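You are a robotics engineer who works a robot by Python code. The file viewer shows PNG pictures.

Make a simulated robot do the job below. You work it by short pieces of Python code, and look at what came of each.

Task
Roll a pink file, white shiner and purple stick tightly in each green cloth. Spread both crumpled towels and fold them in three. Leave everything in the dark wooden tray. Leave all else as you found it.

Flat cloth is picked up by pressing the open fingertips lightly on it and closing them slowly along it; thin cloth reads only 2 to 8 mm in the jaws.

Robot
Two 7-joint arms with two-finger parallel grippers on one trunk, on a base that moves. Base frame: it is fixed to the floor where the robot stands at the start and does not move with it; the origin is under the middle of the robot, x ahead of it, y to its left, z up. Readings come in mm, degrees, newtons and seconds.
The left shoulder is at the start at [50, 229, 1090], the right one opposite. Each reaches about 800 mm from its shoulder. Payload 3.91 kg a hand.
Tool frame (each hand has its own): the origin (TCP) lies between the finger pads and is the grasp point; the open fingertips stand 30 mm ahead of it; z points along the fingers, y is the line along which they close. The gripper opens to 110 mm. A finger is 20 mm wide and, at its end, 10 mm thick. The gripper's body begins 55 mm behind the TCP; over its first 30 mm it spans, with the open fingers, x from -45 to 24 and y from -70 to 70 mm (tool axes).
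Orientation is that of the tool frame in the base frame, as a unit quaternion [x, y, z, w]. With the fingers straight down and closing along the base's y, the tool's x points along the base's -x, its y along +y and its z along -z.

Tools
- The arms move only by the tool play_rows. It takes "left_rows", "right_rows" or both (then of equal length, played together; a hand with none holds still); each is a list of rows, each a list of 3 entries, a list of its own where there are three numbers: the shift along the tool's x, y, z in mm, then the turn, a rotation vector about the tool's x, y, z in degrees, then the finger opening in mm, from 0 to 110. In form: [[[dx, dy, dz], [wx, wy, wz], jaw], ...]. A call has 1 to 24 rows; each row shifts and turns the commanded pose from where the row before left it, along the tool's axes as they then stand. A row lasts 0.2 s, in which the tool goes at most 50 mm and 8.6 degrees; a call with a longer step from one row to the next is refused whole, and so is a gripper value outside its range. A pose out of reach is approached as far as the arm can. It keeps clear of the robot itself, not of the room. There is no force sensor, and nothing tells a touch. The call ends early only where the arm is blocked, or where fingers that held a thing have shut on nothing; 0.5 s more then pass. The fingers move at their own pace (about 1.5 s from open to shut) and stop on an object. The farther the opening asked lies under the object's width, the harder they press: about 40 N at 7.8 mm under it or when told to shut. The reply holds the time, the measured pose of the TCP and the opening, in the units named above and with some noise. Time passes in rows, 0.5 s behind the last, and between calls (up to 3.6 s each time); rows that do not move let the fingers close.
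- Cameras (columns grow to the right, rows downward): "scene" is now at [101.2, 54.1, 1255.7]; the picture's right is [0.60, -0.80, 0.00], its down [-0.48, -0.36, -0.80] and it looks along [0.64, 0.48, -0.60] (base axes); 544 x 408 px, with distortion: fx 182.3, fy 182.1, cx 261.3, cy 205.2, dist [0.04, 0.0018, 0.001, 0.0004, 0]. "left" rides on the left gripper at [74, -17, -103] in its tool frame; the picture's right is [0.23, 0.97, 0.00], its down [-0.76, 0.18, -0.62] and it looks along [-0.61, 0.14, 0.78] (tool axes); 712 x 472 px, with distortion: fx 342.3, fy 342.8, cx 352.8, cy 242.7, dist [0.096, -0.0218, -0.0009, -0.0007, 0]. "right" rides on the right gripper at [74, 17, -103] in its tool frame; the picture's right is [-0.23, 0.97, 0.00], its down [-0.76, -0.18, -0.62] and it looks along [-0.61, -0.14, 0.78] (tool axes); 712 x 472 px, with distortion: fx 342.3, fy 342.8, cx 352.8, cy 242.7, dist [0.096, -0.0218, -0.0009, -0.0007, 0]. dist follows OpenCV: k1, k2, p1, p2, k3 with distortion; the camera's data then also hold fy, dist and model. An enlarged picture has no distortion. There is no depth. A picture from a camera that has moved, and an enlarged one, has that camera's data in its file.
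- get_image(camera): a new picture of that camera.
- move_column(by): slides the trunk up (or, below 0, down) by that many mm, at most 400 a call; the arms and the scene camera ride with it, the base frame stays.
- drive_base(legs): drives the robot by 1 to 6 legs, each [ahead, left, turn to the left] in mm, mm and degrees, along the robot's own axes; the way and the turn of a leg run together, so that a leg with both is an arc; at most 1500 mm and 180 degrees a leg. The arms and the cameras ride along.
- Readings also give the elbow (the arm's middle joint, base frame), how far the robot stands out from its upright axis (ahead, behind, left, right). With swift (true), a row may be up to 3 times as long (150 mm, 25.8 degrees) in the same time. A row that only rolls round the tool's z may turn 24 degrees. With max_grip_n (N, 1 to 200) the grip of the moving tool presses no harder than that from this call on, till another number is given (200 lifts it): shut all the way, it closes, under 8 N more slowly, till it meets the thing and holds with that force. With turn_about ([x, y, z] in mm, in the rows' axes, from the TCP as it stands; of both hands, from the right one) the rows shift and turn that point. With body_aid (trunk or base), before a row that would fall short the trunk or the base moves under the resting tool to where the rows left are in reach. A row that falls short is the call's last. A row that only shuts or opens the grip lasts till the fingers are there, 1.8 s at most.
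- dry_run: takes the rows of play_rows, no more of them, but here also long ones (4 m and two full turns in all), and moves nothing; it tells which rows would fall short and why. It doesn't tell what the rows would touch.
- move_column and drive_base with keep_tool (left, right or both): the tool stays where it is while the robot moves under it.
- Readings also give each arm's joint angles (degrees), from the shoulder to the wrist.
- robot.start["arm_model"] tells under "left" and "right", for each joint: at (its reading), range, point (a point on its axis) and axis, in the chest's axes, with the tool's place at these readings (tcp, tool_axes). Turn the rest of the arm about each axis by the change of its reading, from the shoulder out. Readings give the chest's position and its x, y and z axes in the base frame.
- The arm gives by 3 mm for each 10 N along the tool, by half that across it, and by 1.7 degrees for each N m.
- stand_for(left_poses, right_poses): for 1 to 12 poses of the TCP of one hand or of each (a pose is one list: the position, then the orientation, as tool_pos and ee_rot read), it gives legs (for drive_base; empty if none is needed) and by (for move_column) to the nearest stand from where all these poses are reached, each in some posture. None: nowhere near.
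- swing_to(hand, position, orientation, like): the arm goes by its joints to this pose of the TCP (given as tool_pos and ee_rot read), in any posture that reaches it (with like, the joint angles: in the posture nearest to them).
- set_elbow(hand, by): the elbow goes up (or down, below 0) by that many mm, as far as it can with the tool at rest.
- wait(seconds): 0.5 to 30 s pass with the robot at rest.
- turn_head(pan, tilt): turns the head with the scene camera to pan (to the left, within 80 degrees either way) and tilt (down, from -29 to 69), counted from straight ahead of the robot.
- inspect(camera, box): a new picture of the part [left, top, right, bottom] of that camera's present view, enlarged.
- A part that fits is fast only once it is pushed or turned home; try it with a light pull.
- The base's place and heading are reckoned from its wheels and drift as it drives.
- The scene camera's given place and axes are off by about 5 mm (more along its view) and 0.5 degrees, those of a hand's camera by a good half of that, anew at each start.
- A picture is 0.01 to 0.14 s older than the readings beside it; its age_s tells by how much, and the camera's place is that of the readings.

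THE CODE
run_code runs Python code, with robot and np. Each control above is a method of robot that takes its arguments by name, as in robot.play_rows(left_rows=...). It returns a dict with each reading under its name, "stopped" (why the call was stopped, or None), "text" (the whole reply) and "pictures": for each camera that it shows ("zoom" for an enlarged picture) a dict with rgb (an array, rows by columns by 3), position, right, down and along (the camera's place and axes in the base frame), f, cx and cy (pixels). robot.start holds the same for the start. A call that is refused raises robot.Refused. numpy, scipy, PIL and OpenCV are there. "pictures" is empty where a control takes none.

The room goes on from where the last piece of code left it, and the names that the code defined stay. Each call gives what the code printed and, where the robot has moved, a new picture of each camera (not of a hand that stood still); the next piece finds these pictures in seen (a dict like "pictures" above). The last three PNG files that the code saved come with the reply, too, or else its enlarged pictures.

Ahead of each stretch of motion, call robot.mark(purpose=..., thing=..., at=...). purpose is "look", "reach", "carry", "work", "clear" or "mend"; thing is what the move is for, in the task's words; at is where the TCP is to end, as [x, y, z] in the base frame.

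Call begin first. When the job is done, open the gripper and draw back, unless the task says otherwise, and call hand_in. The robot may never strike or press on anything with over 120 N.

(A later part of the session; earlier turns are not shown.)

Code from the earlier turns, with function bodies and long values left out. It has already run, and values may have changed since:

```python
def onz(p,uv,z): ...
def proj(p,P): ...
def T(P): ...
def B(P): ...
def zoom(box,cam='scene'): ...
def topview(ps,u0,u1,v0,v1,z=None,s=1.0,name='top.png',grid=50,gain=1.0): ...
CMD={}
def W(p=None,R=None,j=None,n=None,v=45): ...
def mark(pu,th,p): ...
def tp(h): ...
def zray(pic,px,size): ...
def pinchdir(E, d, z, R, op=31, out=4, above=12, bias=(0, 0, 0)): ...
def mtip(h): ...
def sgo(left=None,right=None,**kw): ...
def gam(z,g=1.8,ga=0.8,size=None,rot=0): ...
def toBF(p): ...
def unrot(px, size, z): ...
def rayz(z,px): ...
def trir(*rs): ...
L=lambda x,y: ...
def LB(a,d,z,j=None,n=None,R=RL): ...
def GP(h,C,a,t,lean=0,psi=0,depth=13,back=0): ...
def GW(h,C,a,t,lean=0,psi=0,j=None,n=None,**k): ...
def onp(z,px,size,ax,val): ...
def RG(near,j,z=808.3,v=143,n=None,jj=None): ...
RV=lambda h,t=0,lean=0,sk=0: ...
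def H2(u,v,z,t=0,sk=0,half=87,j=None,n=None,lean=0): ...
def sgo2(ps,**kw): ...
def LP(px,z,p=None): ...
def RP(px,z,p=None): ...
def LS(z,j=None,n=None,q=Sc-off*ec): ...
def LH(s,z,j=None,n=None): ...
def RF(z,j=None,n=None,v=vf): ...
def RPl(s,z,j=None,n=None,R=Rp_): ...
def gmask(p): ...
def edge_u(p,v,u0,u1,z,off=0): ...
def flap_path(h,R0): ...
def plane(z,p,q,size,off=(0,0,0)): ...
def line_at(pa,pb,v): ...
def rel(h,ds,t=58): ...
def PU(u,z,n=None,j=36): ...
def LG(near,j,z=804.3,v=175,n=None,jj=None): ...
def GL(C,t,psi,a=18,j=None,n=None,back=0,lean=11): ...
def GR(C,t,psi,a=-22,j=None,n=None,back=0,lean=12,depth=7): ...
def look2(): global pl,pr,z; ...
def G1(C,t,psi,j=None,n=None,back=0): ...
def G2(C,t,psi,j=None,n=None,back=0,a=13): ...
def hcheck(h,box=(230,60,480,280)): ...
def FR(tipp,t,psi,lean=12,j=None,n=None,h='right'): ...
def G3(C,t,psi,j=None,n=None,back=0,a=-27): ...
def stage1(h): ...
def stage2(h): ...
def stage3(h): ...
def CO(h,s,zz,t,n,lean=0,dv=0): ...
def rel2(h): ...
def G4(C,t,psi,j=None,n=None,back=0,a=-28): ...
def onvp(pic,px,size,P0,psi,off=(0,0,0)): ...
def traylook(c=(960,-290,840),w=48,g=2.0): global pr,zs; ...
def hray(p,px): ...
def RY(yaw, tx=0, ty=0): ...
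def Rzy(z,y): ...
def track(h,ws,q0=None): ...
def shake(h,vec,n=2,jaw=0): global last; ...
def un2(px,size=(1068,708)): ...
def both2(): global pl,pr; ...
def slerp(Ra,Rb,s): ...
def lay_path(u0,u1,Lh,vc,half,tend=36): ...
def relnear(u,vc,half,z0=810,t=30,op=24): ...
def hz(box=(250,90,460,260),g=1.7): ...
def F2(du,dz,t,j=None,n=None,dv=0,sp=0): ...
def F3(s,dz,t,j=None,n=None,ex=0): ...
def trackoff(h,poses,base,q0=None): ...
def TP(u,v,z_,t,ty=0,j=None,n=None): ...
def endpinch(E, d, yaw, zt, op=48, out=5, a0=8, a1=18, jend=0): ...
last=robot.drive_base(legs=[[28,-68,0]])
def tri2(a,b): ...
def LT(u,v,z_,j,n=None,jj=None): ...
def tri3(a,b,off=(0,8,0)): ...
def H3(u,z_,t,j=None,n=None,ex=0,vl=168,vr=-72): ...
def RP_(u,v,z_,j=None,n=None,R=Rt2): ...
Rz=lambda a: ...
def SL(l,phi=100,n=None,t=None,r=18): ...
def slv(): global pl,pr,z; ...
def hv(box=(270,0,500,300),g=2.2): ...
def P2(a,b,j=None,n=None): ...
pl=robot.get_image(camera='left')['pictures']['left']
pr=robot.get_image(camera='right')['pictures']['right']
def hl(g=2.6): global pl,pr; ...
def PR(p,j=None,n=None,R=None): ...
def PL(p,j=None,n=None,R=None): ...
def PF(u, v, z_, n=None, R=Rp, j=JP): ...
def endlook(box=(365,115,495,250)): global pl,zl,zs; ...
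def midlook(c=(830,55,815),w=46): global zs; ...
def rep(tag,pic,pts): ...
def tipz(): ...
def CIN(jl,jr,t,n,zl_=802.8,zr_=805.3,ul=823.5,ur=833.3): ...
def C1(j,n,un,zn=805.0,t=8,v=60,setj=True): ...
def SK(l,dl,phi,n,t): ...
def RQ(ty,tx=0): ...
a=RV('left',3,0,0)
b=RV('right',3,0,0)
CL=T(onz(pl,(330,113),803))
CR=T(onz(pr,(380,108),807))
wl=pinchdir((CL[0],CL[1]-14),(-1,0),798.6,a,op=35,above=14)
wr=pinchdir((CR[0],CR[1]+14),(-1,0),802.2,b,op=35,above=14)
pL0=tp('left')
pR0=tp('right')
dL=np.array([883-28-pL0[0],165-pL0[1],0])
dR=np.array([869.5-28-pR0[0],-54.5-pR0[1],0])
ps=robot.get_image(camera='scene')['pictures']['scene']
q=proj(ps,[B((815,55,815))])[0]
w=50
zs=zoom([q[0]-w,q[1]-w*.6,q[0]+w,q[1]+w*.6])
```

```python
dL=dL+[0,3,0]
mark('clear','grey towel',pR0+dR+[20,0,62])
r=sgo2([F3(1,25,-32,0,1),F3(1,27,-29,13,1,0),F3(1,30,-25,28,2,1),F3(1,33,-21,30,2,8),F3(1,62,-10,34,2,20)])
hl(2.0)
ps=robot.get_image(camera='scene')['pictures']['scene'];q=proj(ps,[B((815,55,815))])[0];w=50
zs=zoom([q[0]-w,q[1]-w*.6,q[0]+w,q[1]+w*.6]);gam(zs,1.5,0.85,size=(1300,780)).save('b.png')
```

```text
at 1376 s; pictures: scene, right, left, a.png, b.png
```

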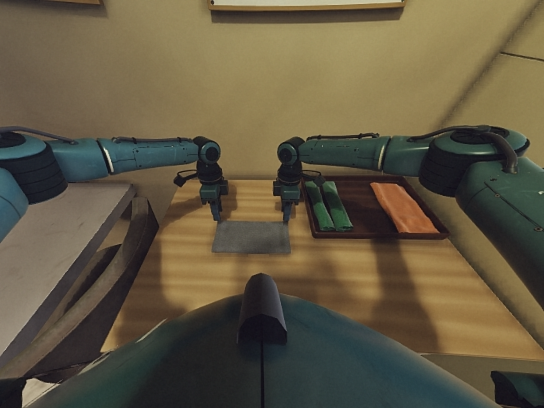

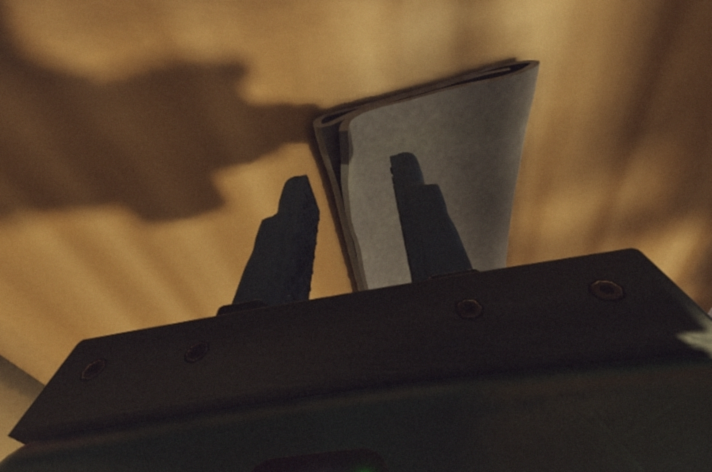

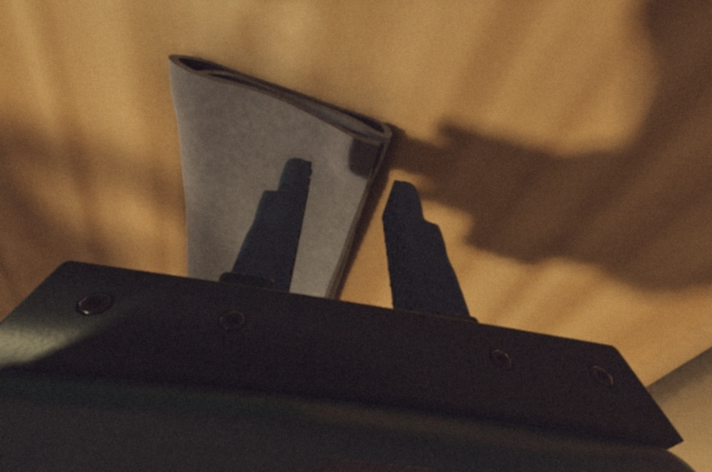

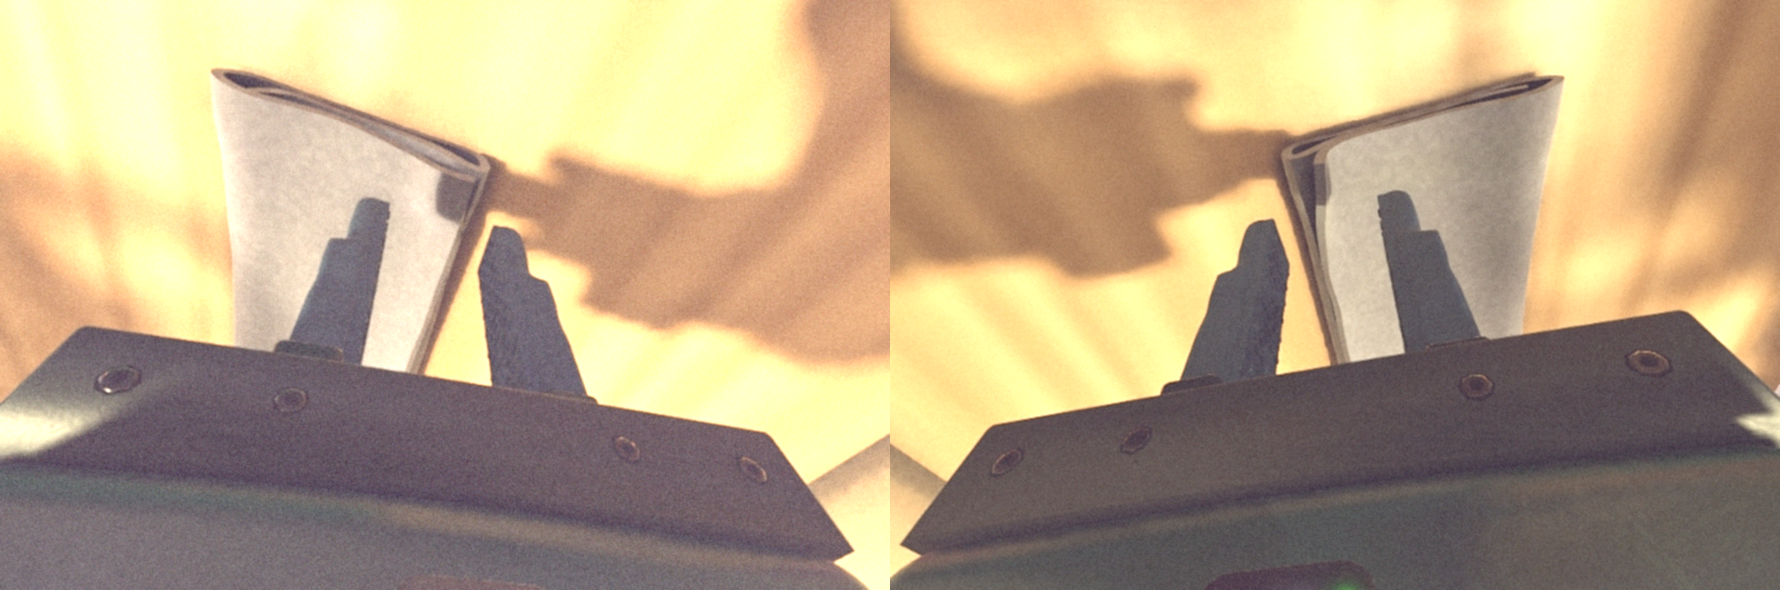

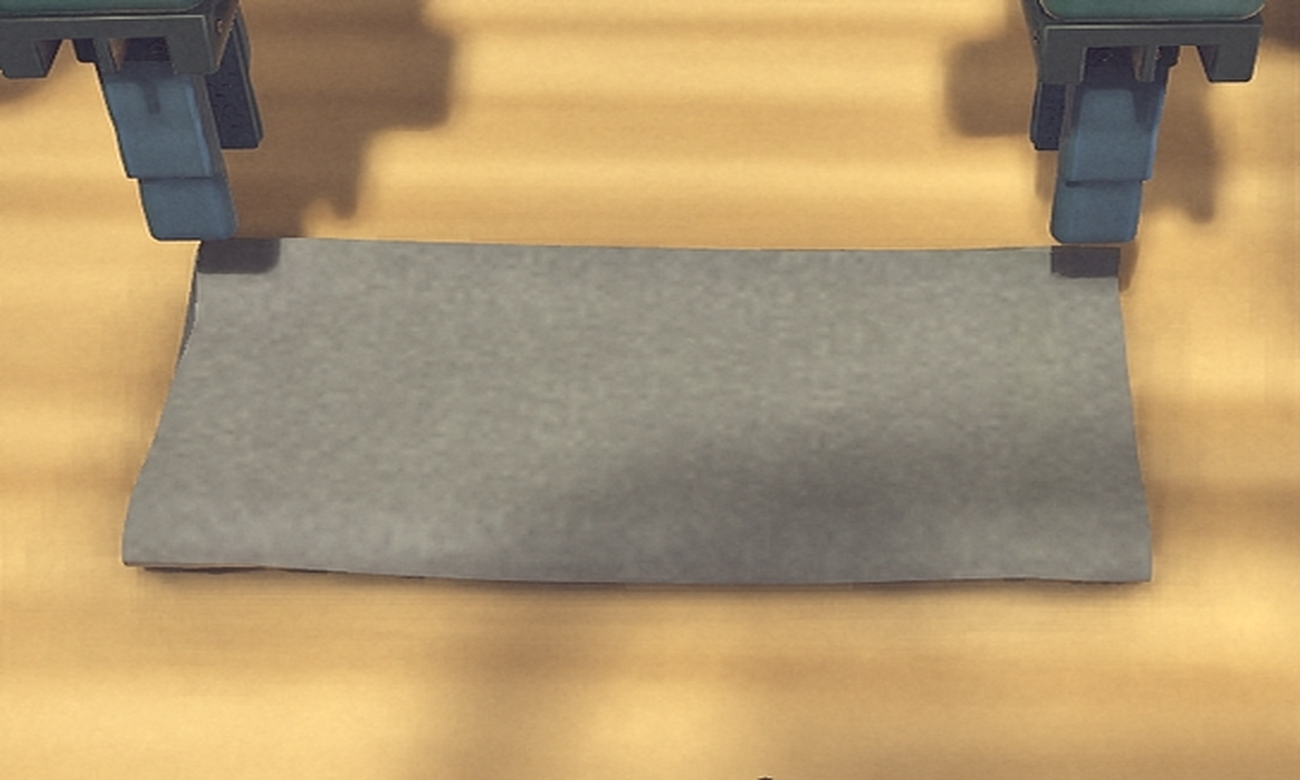

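```python
for px,zz in[((200,240),820),((1118,247),820),((1150,580),812),((124,565),812)]: print(px,onp(zs,px,(1300,780),2,zz))
ps=robot.get_image(camera='scene')['pictures']['scene'];q=proj(ps,[B((940,-350,820))])[0];w=76
zs=zoom([q[0]-w,q[1]-w*.5,q[0]+w,q[1]+w*.5]);gam(zs,1.9,0.8,size=(1600,800)).save('b.png')
topview([zs],790,1120,-590,-130,z=818,s=2.6,name='a.png',gain=1.9);
```

```text
(200, 240) [878.4 181.4 820. ]
(1118, 247) [871.2 -69.8 820. ]
(1150, 580) [751.  -64.7 812. ]
(124, 565) [760.1 184.3 812. ]
at 1376 s; pictures: b.png, a.png
```

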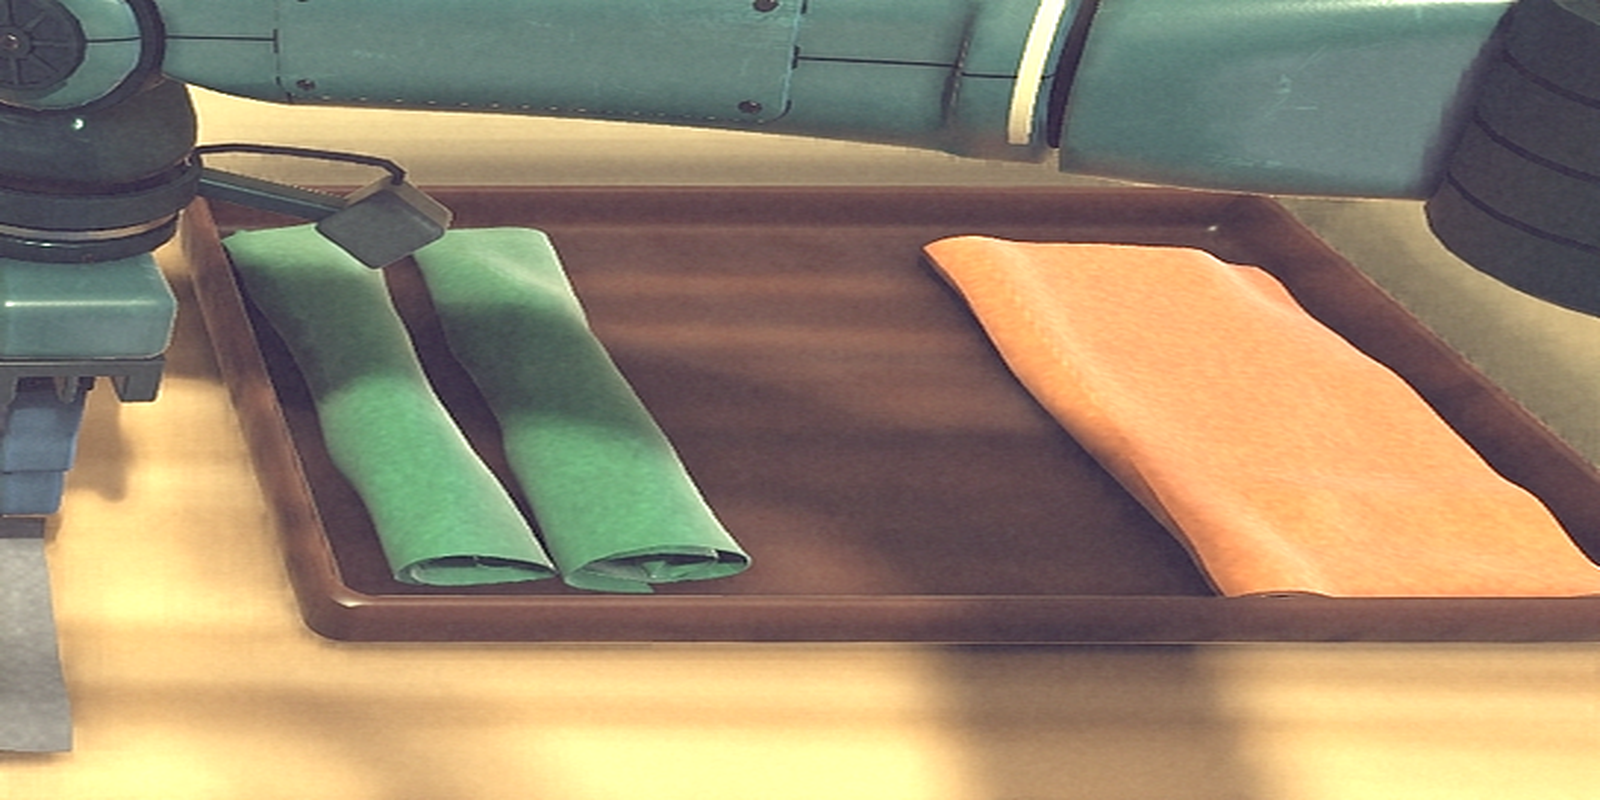

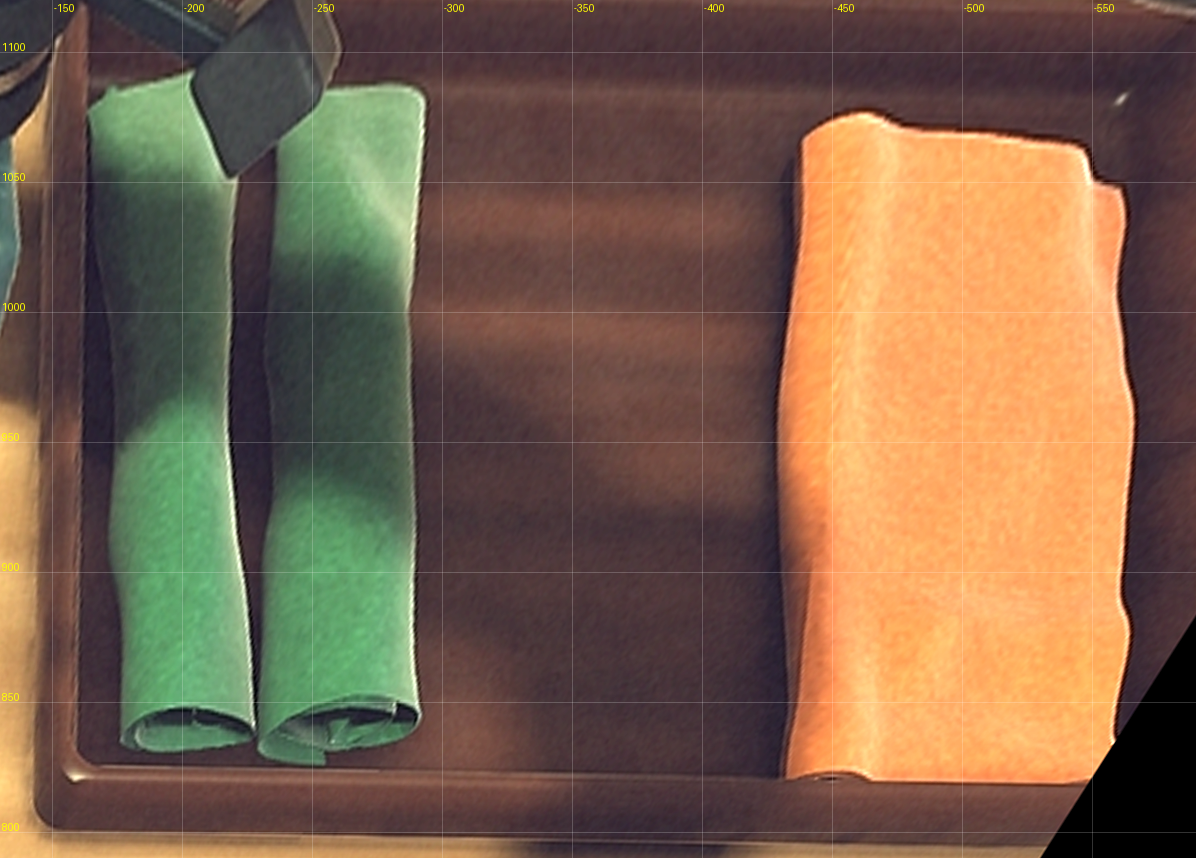

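```python
ws=endpinch((806.5,-70),(0,-1),0,802.6)
w0=ws[0];R0=w0['R'];p0=w0['p']
mark('reach','folded grey towel',(806,-52,810))
Rl=RV('left',10,5)
r=sgo(left=[PL((830,215,905),45,4,RV('left',0,3)),PL((720,270,960),60,7,Rl)],
      right=[PR((835,-58,880),44,6,RY(45,-4,0)),W(p0+[0,0,28],R0,48,n=5)])
pr=robot.get_image(camera='right')['pictures']['right'];gam(pr,2.2,0.8,size=(1068,708)).save('a.png');print(mtip('right'))
```

```text
[806.  -50.8 856. ]
at 1379 s; pictures: scene, right, left, a.png
```

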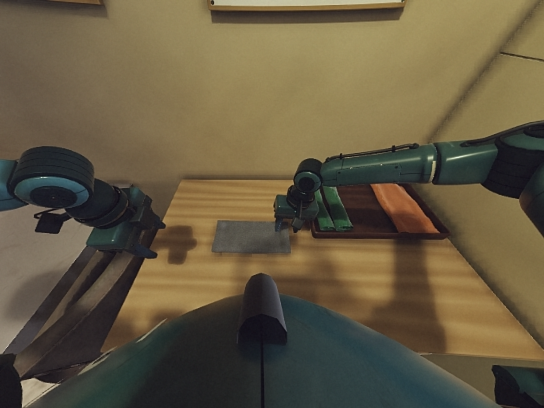

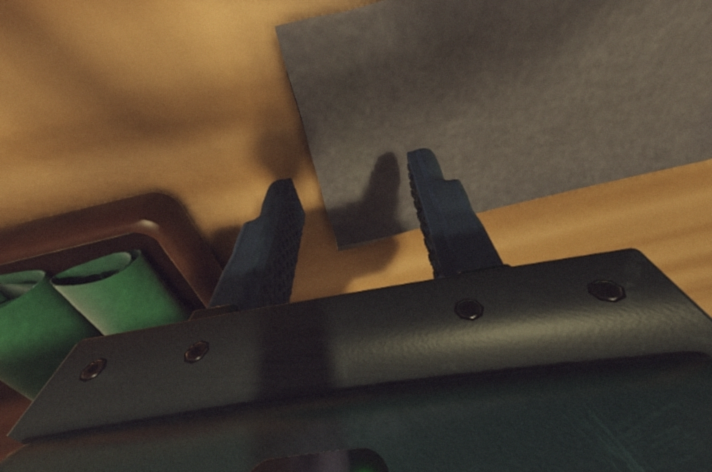

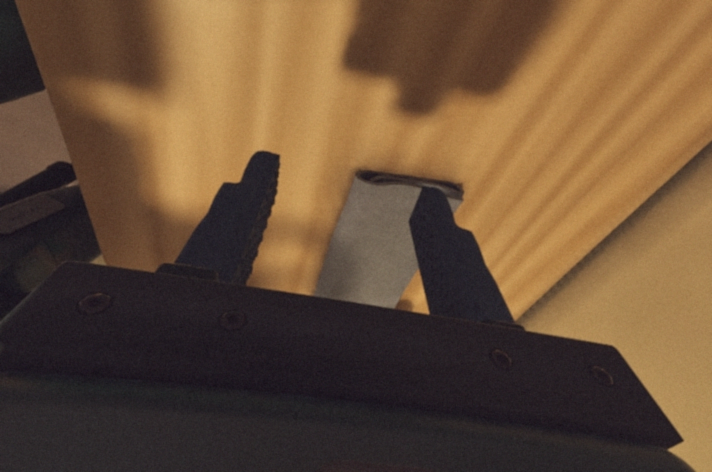

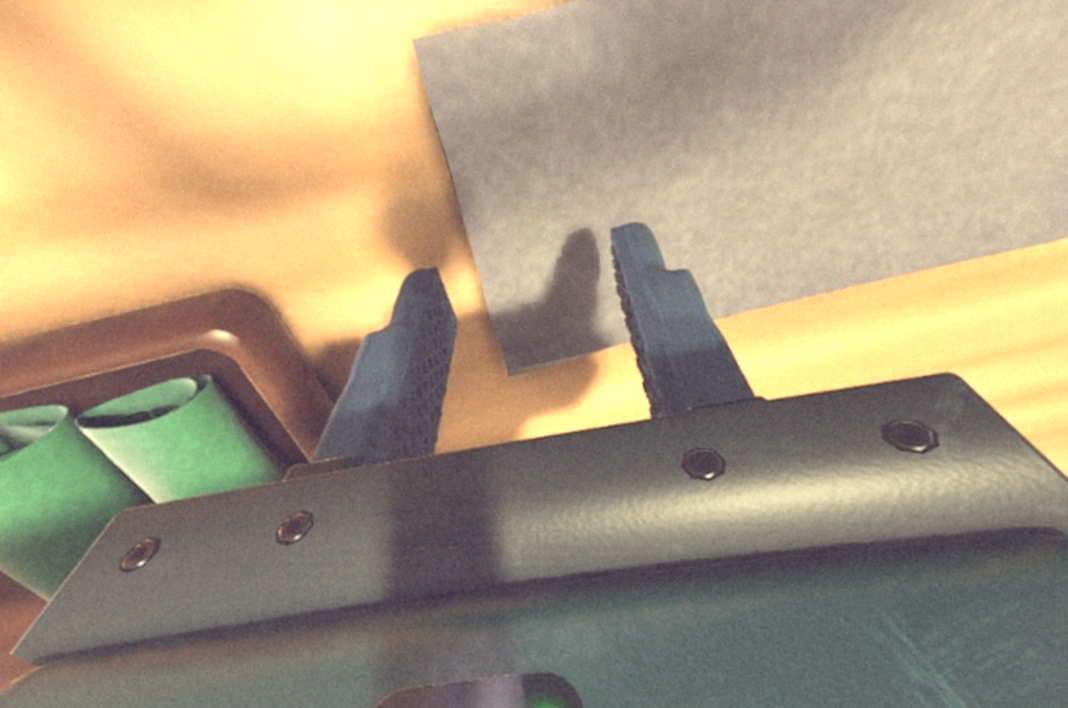

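```python
c1=T(onz(pr,(277,27),814));c2=T(onz(pr,(338,249),821));cm=T(onz(pr,(305,140),815));print(c1,c2,cm)
um=(c1[0]+c2[0])/2;ve=cm[1]
r=sgo(right=endpinch((um,ve-1.5),(0,-1),0,802.6),max_grip_n=10)
print(um,ve,mtip('right'),last['right_finger_gap']);hl(2.0);midlook((815,30,815),46)
```

```text
[746.6 -63.1 814. ] [862.3 -68.2 821. ] [793.9 -66.9 815. ]
804.4689902773739 -66.87768312827895 [804.1 -33.1 807.4] 17.2
at 1383 s; pictures: scene, right, a.png, b.png
```

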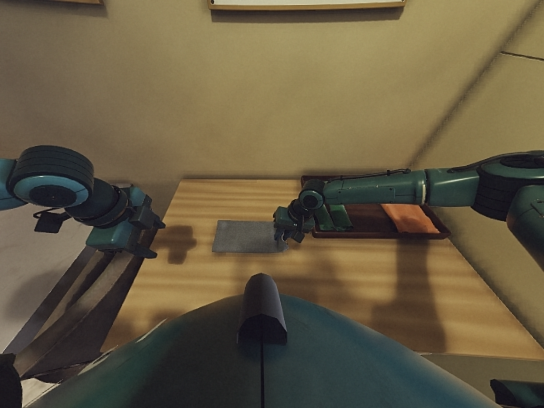

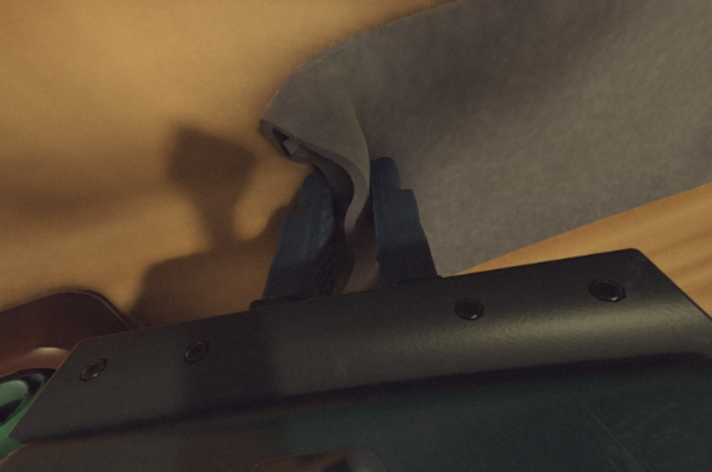

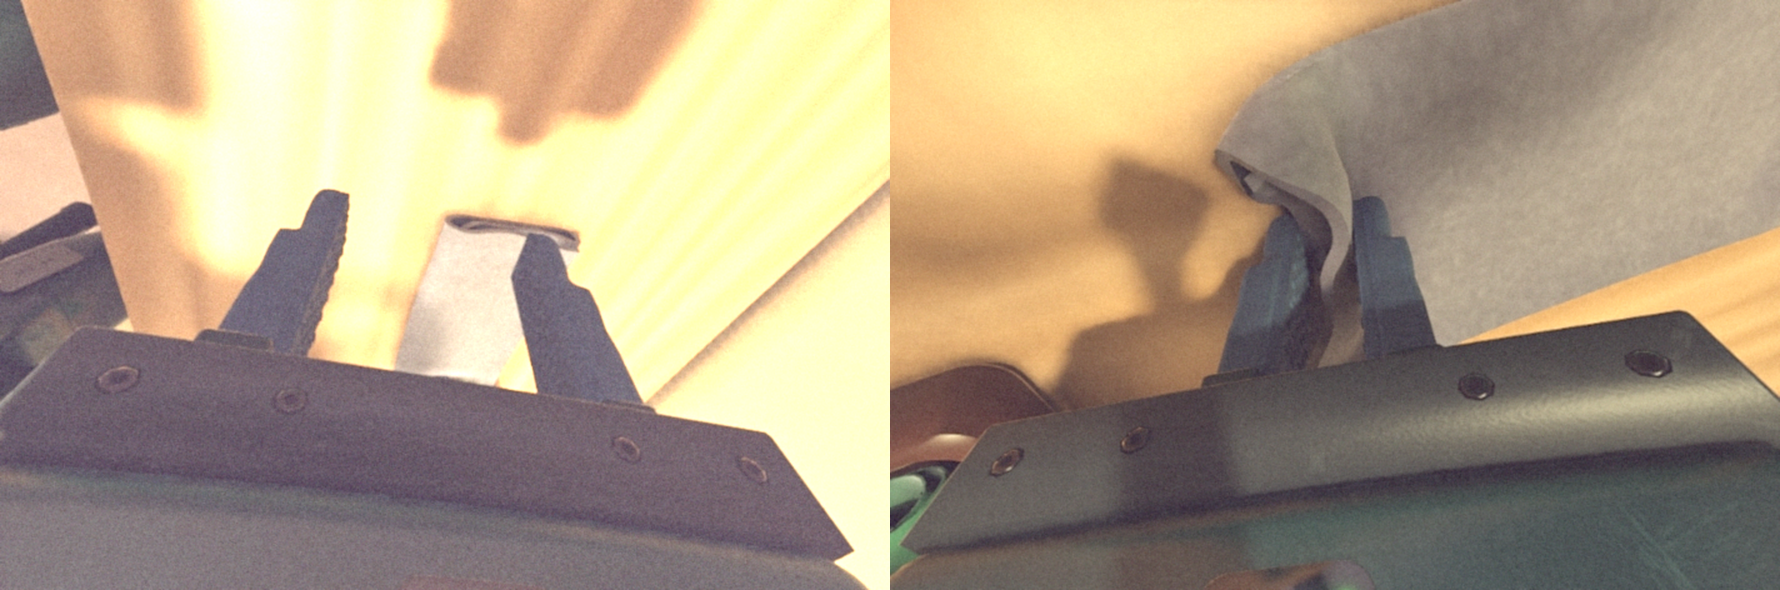

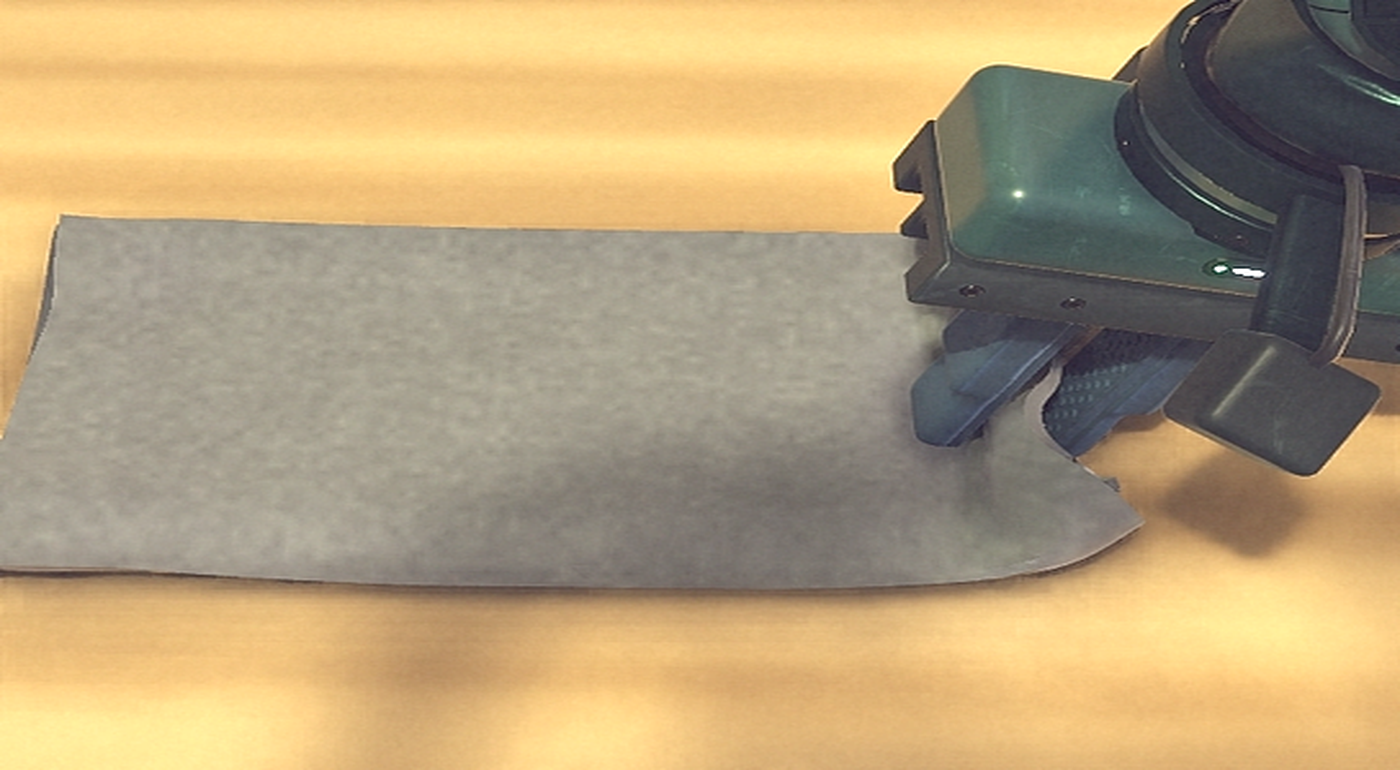

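```python
mark('carry','folded grey towel',(870,-353,826))
Rc=CMD['right'][1]
r=sgo(right=[PR((804,-32,822),None,2,Rc),PR((804,-24,860),None,2,RY(0,0,14)),PR((804,-10,905),None,2,RY(0,0,10))])
print(mtip('right'),last['right_finger_gap']);hl(2.0);midlook((815,20,860),50)
```

```text
[803.3  -9.5 904.2] 13.5
at 1385 s; pictures: scene, right, a.png, b.png
```

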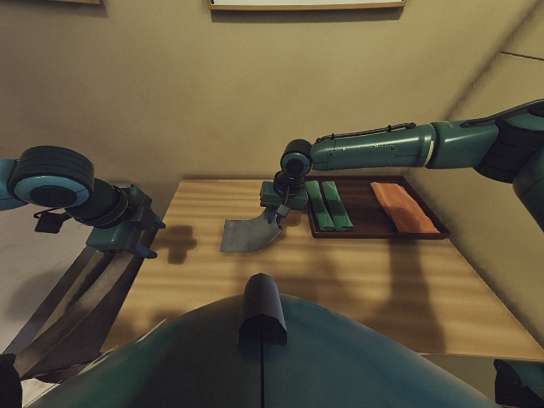

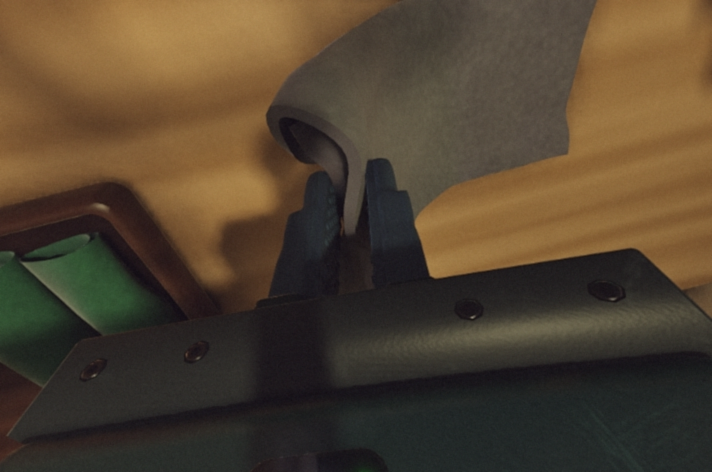

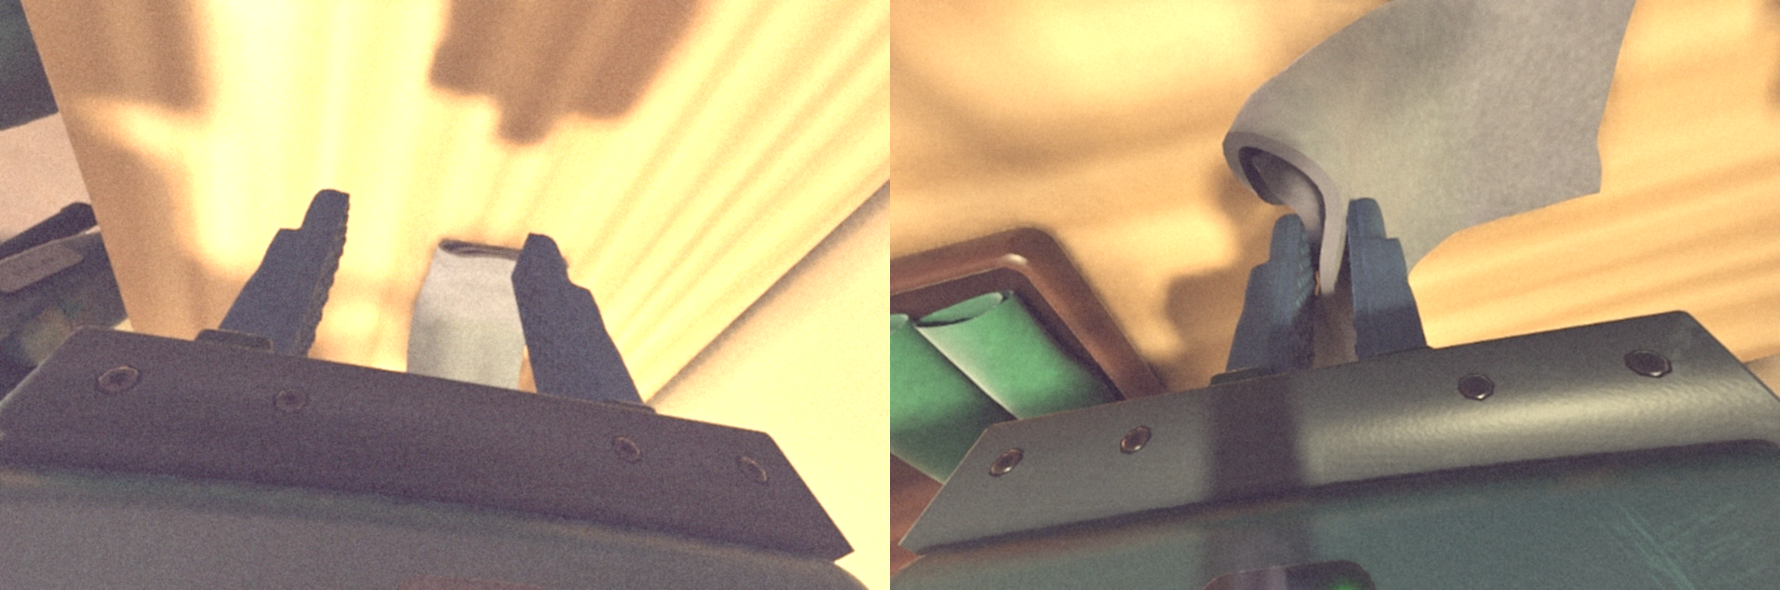

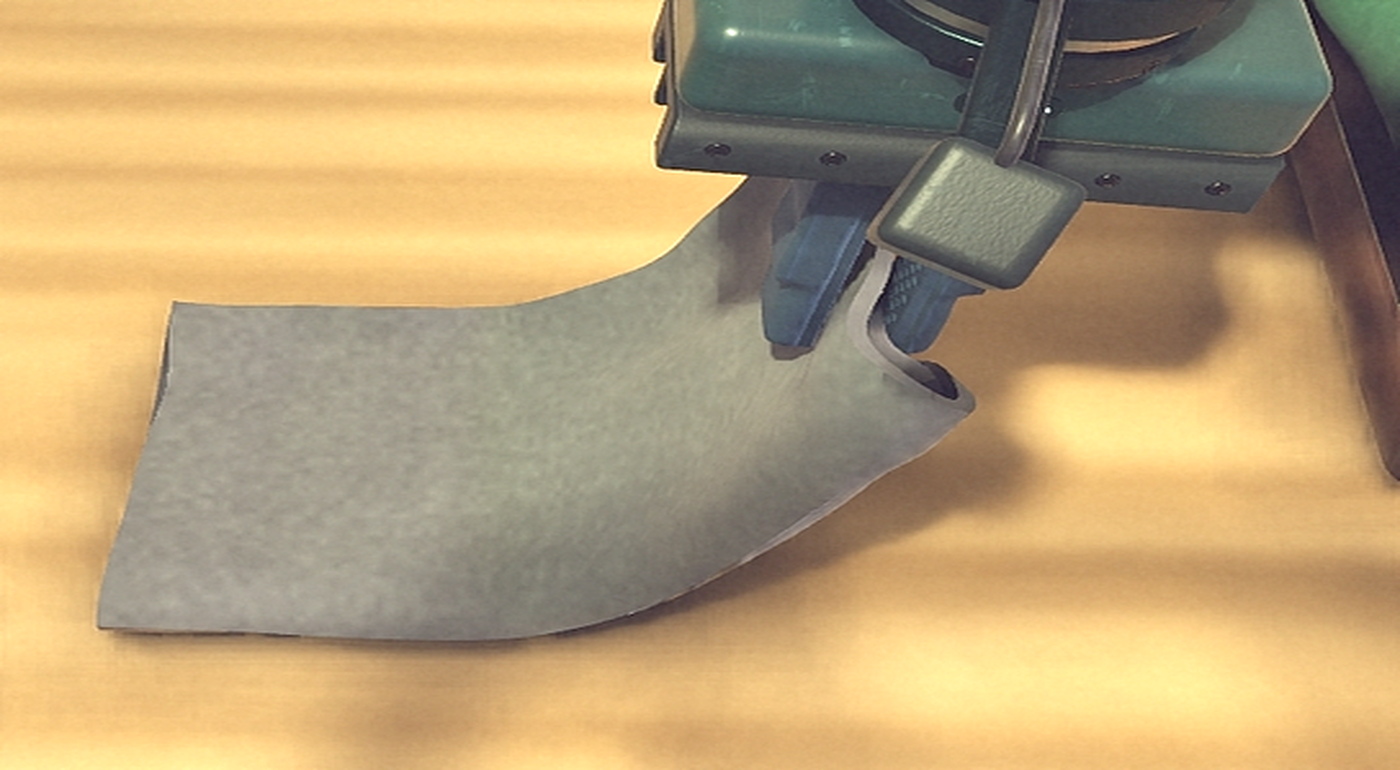

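```python
V=-353
r=sgo(right=[PR((804,2,965),None,2,RY(0,0,6)),PR((805,5,1035),None,3,RY(-3,0,3)),PR((818,-15,1088),None,3,RY(-12,3,0)),PR((875,-135,1113),None,6,RY(-45,13,0)),PR((970,-290,1106),None,7,RY(-80,26,0)),TP(1022,V,1075,33,n=5)])
print(mtip('right'),last['right_finger_gap'])
traylook((980,-350,930),62,1.8)
```

```text
[1020.8 -353.  1074.4] 12.0
at 1392 s; pictures: scene, right, b.png, a.png
```

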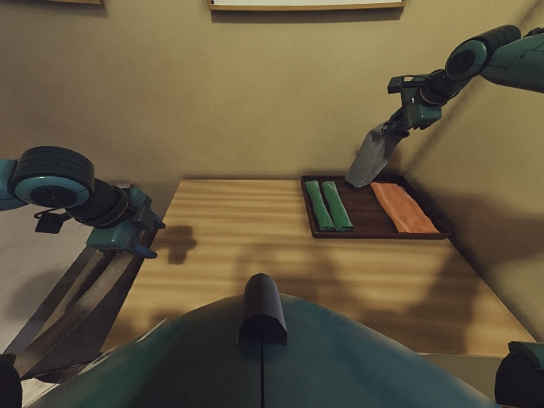

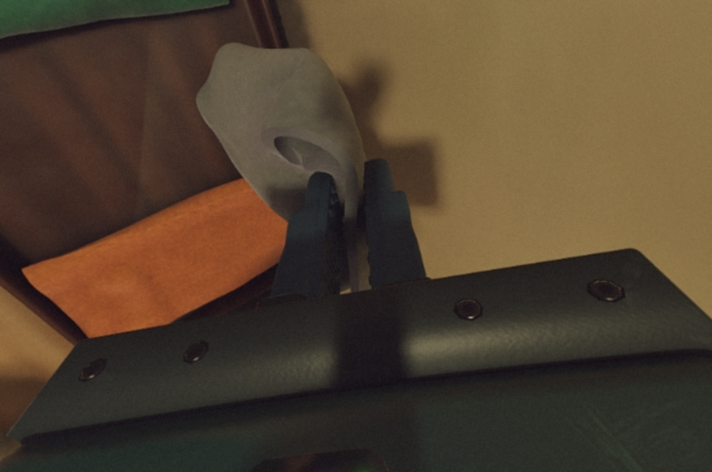

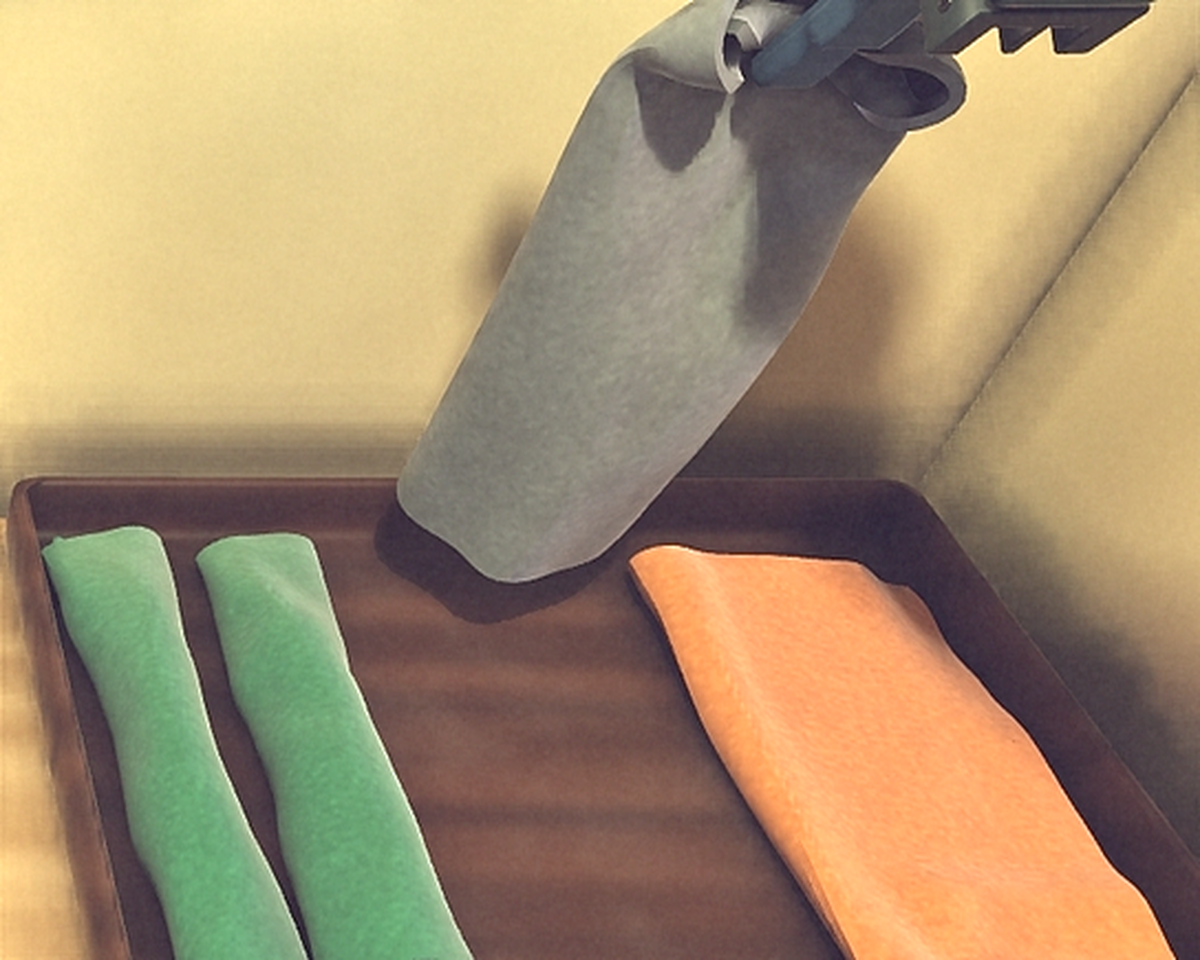

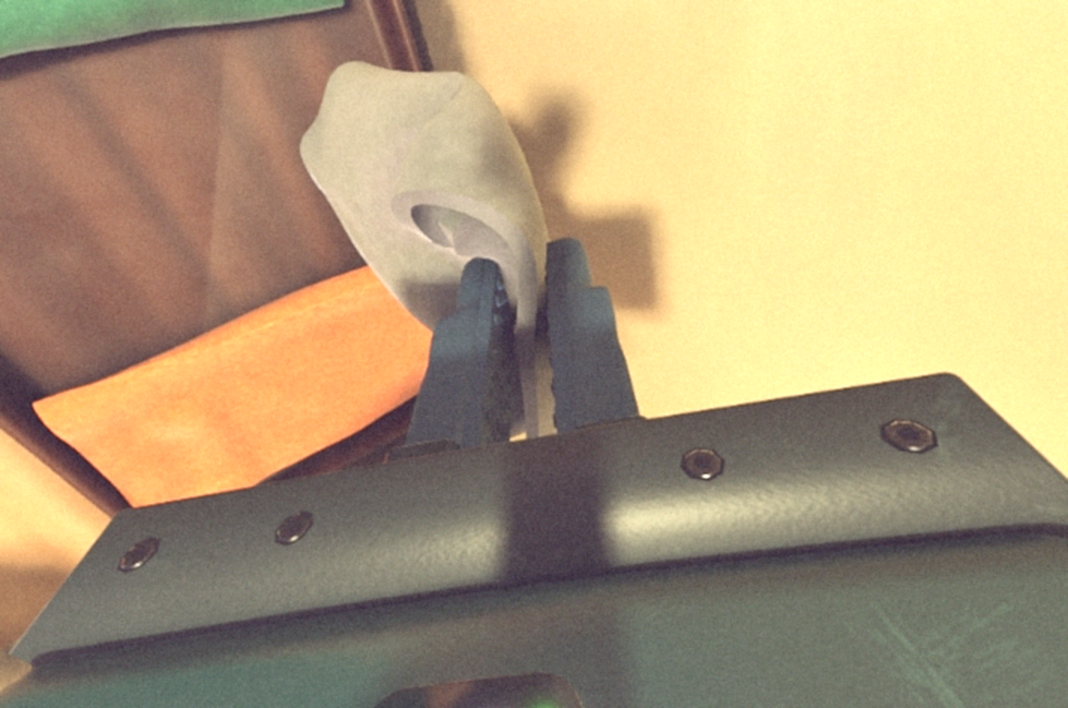

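```python
print(trir(zray(zs,(510,582),(1200,960)),hray(pr,(302/1.5,150/1.5))))
print(trir(zray(zs,(400,500),(1200,960)),hray(pr,(350/1.5,63/1.5))))
for px in[(400,500),(510,582),(610,550),(680,470)]: print(px,onp(zs,px,(1200,960),2,855))
```

```text
(array([1006.9, -341.1,  860.9]), [3.3, 3.3])
(array([1050.3, -308.3,  867.1]), [1.0, 1.0])
(400, 500) [1064.3 -317.8  855. ]
(510, 582) [1011.9 -348.7  855. ]
(610, 550) [1030.7 -399.7  855. ]
(680, 470) [1082.2 -452.9  855. ]
at 1392 s; pictures: none, as the robot has not moved
```

```python
r=sgo(right=[TP(1032,V,1045,36,n=2),TP(1048,V,1034,38,n=2),TP(1044,V,1020,38,n=2),TP(1005,V,1002,40,n=2),TP(965,V,968,40,n=2)])
print(mtip('right'),last['right_finger_gap'])
traylook((980,-350,880),55,1.8)
```

```text
[ 963.7 -352.7  967.5] 12.0
at 1395 s; pictures: scene, right, b.png, a.png
```

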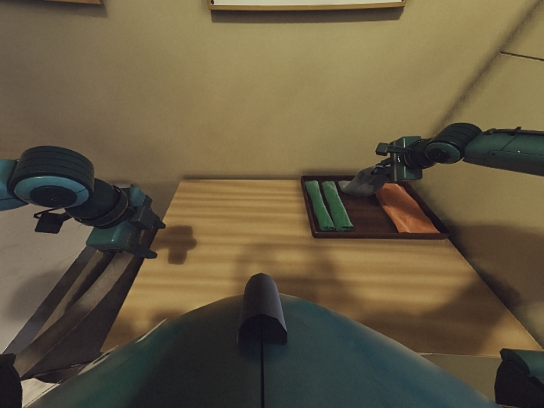

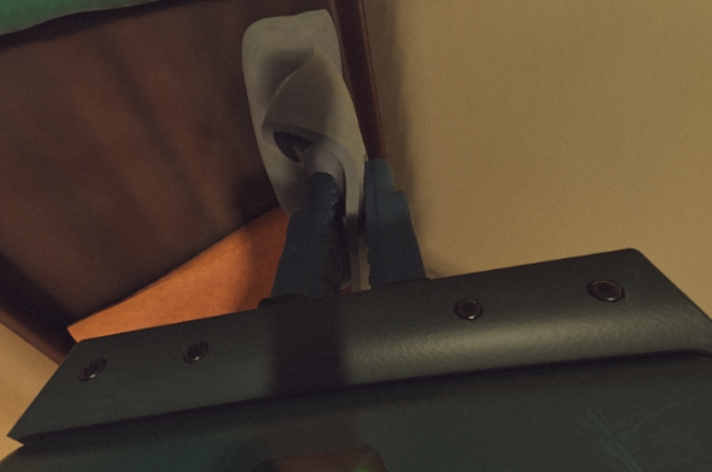

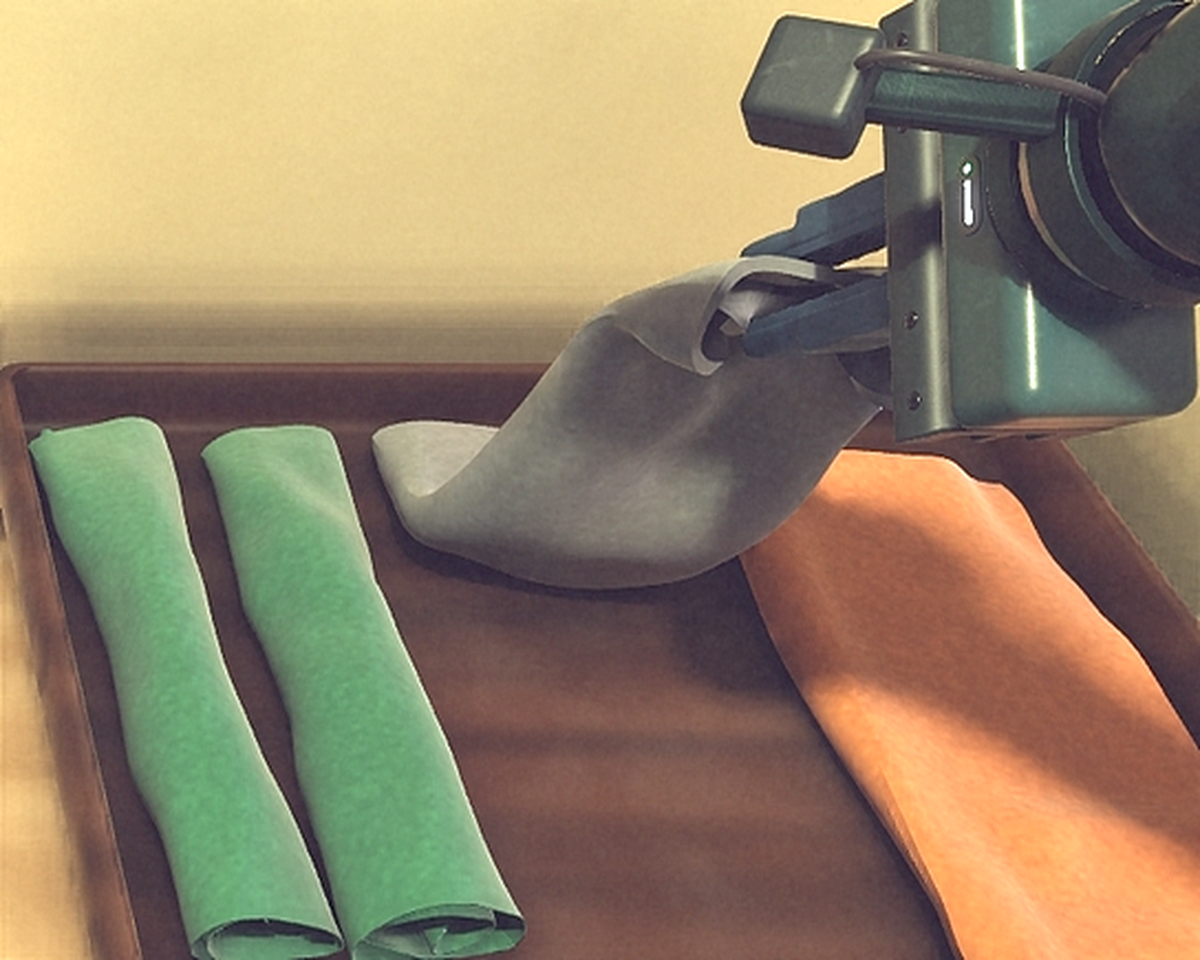

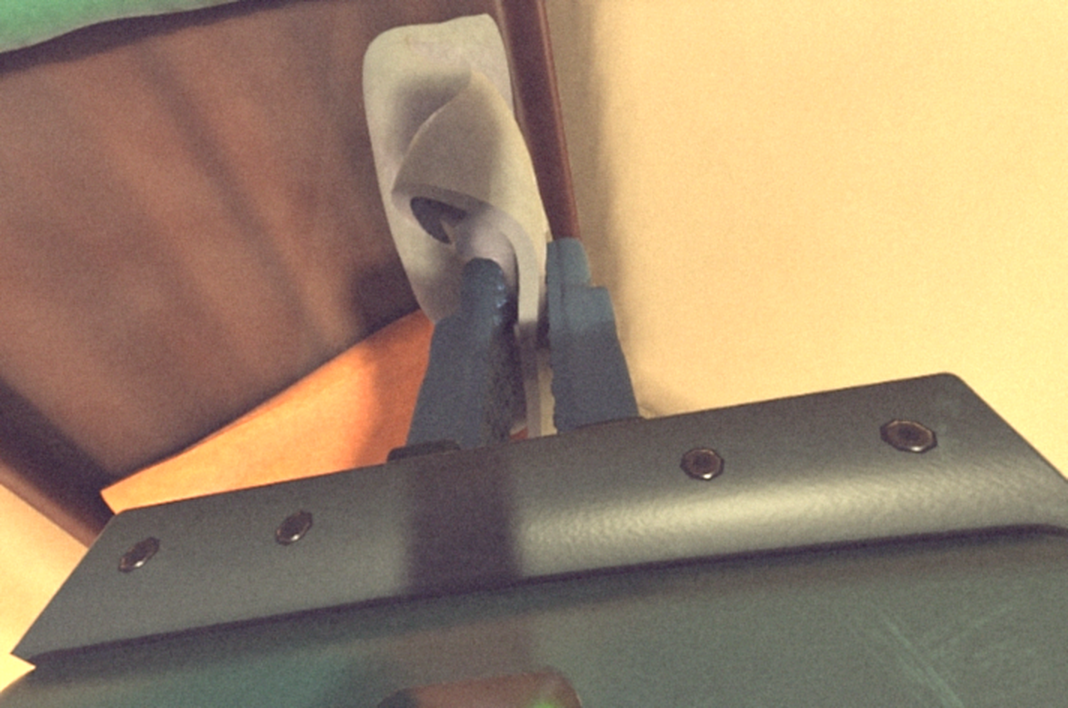

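```python
print(V, last['right_finger_gap'])
from PIL import Image
a=robot.get_image(camera='scene')['pictures']['scene']['rgb']; Image.fromarray(a).resize((1088,816)).save('s.png')
a=robot.get_image(camera='right')['pictures']['right']['rgb']; Image.fromarray(a).save('r.png')
```

```text
-353 12.0
at 1395 s; pictures: s.png, r.png
```

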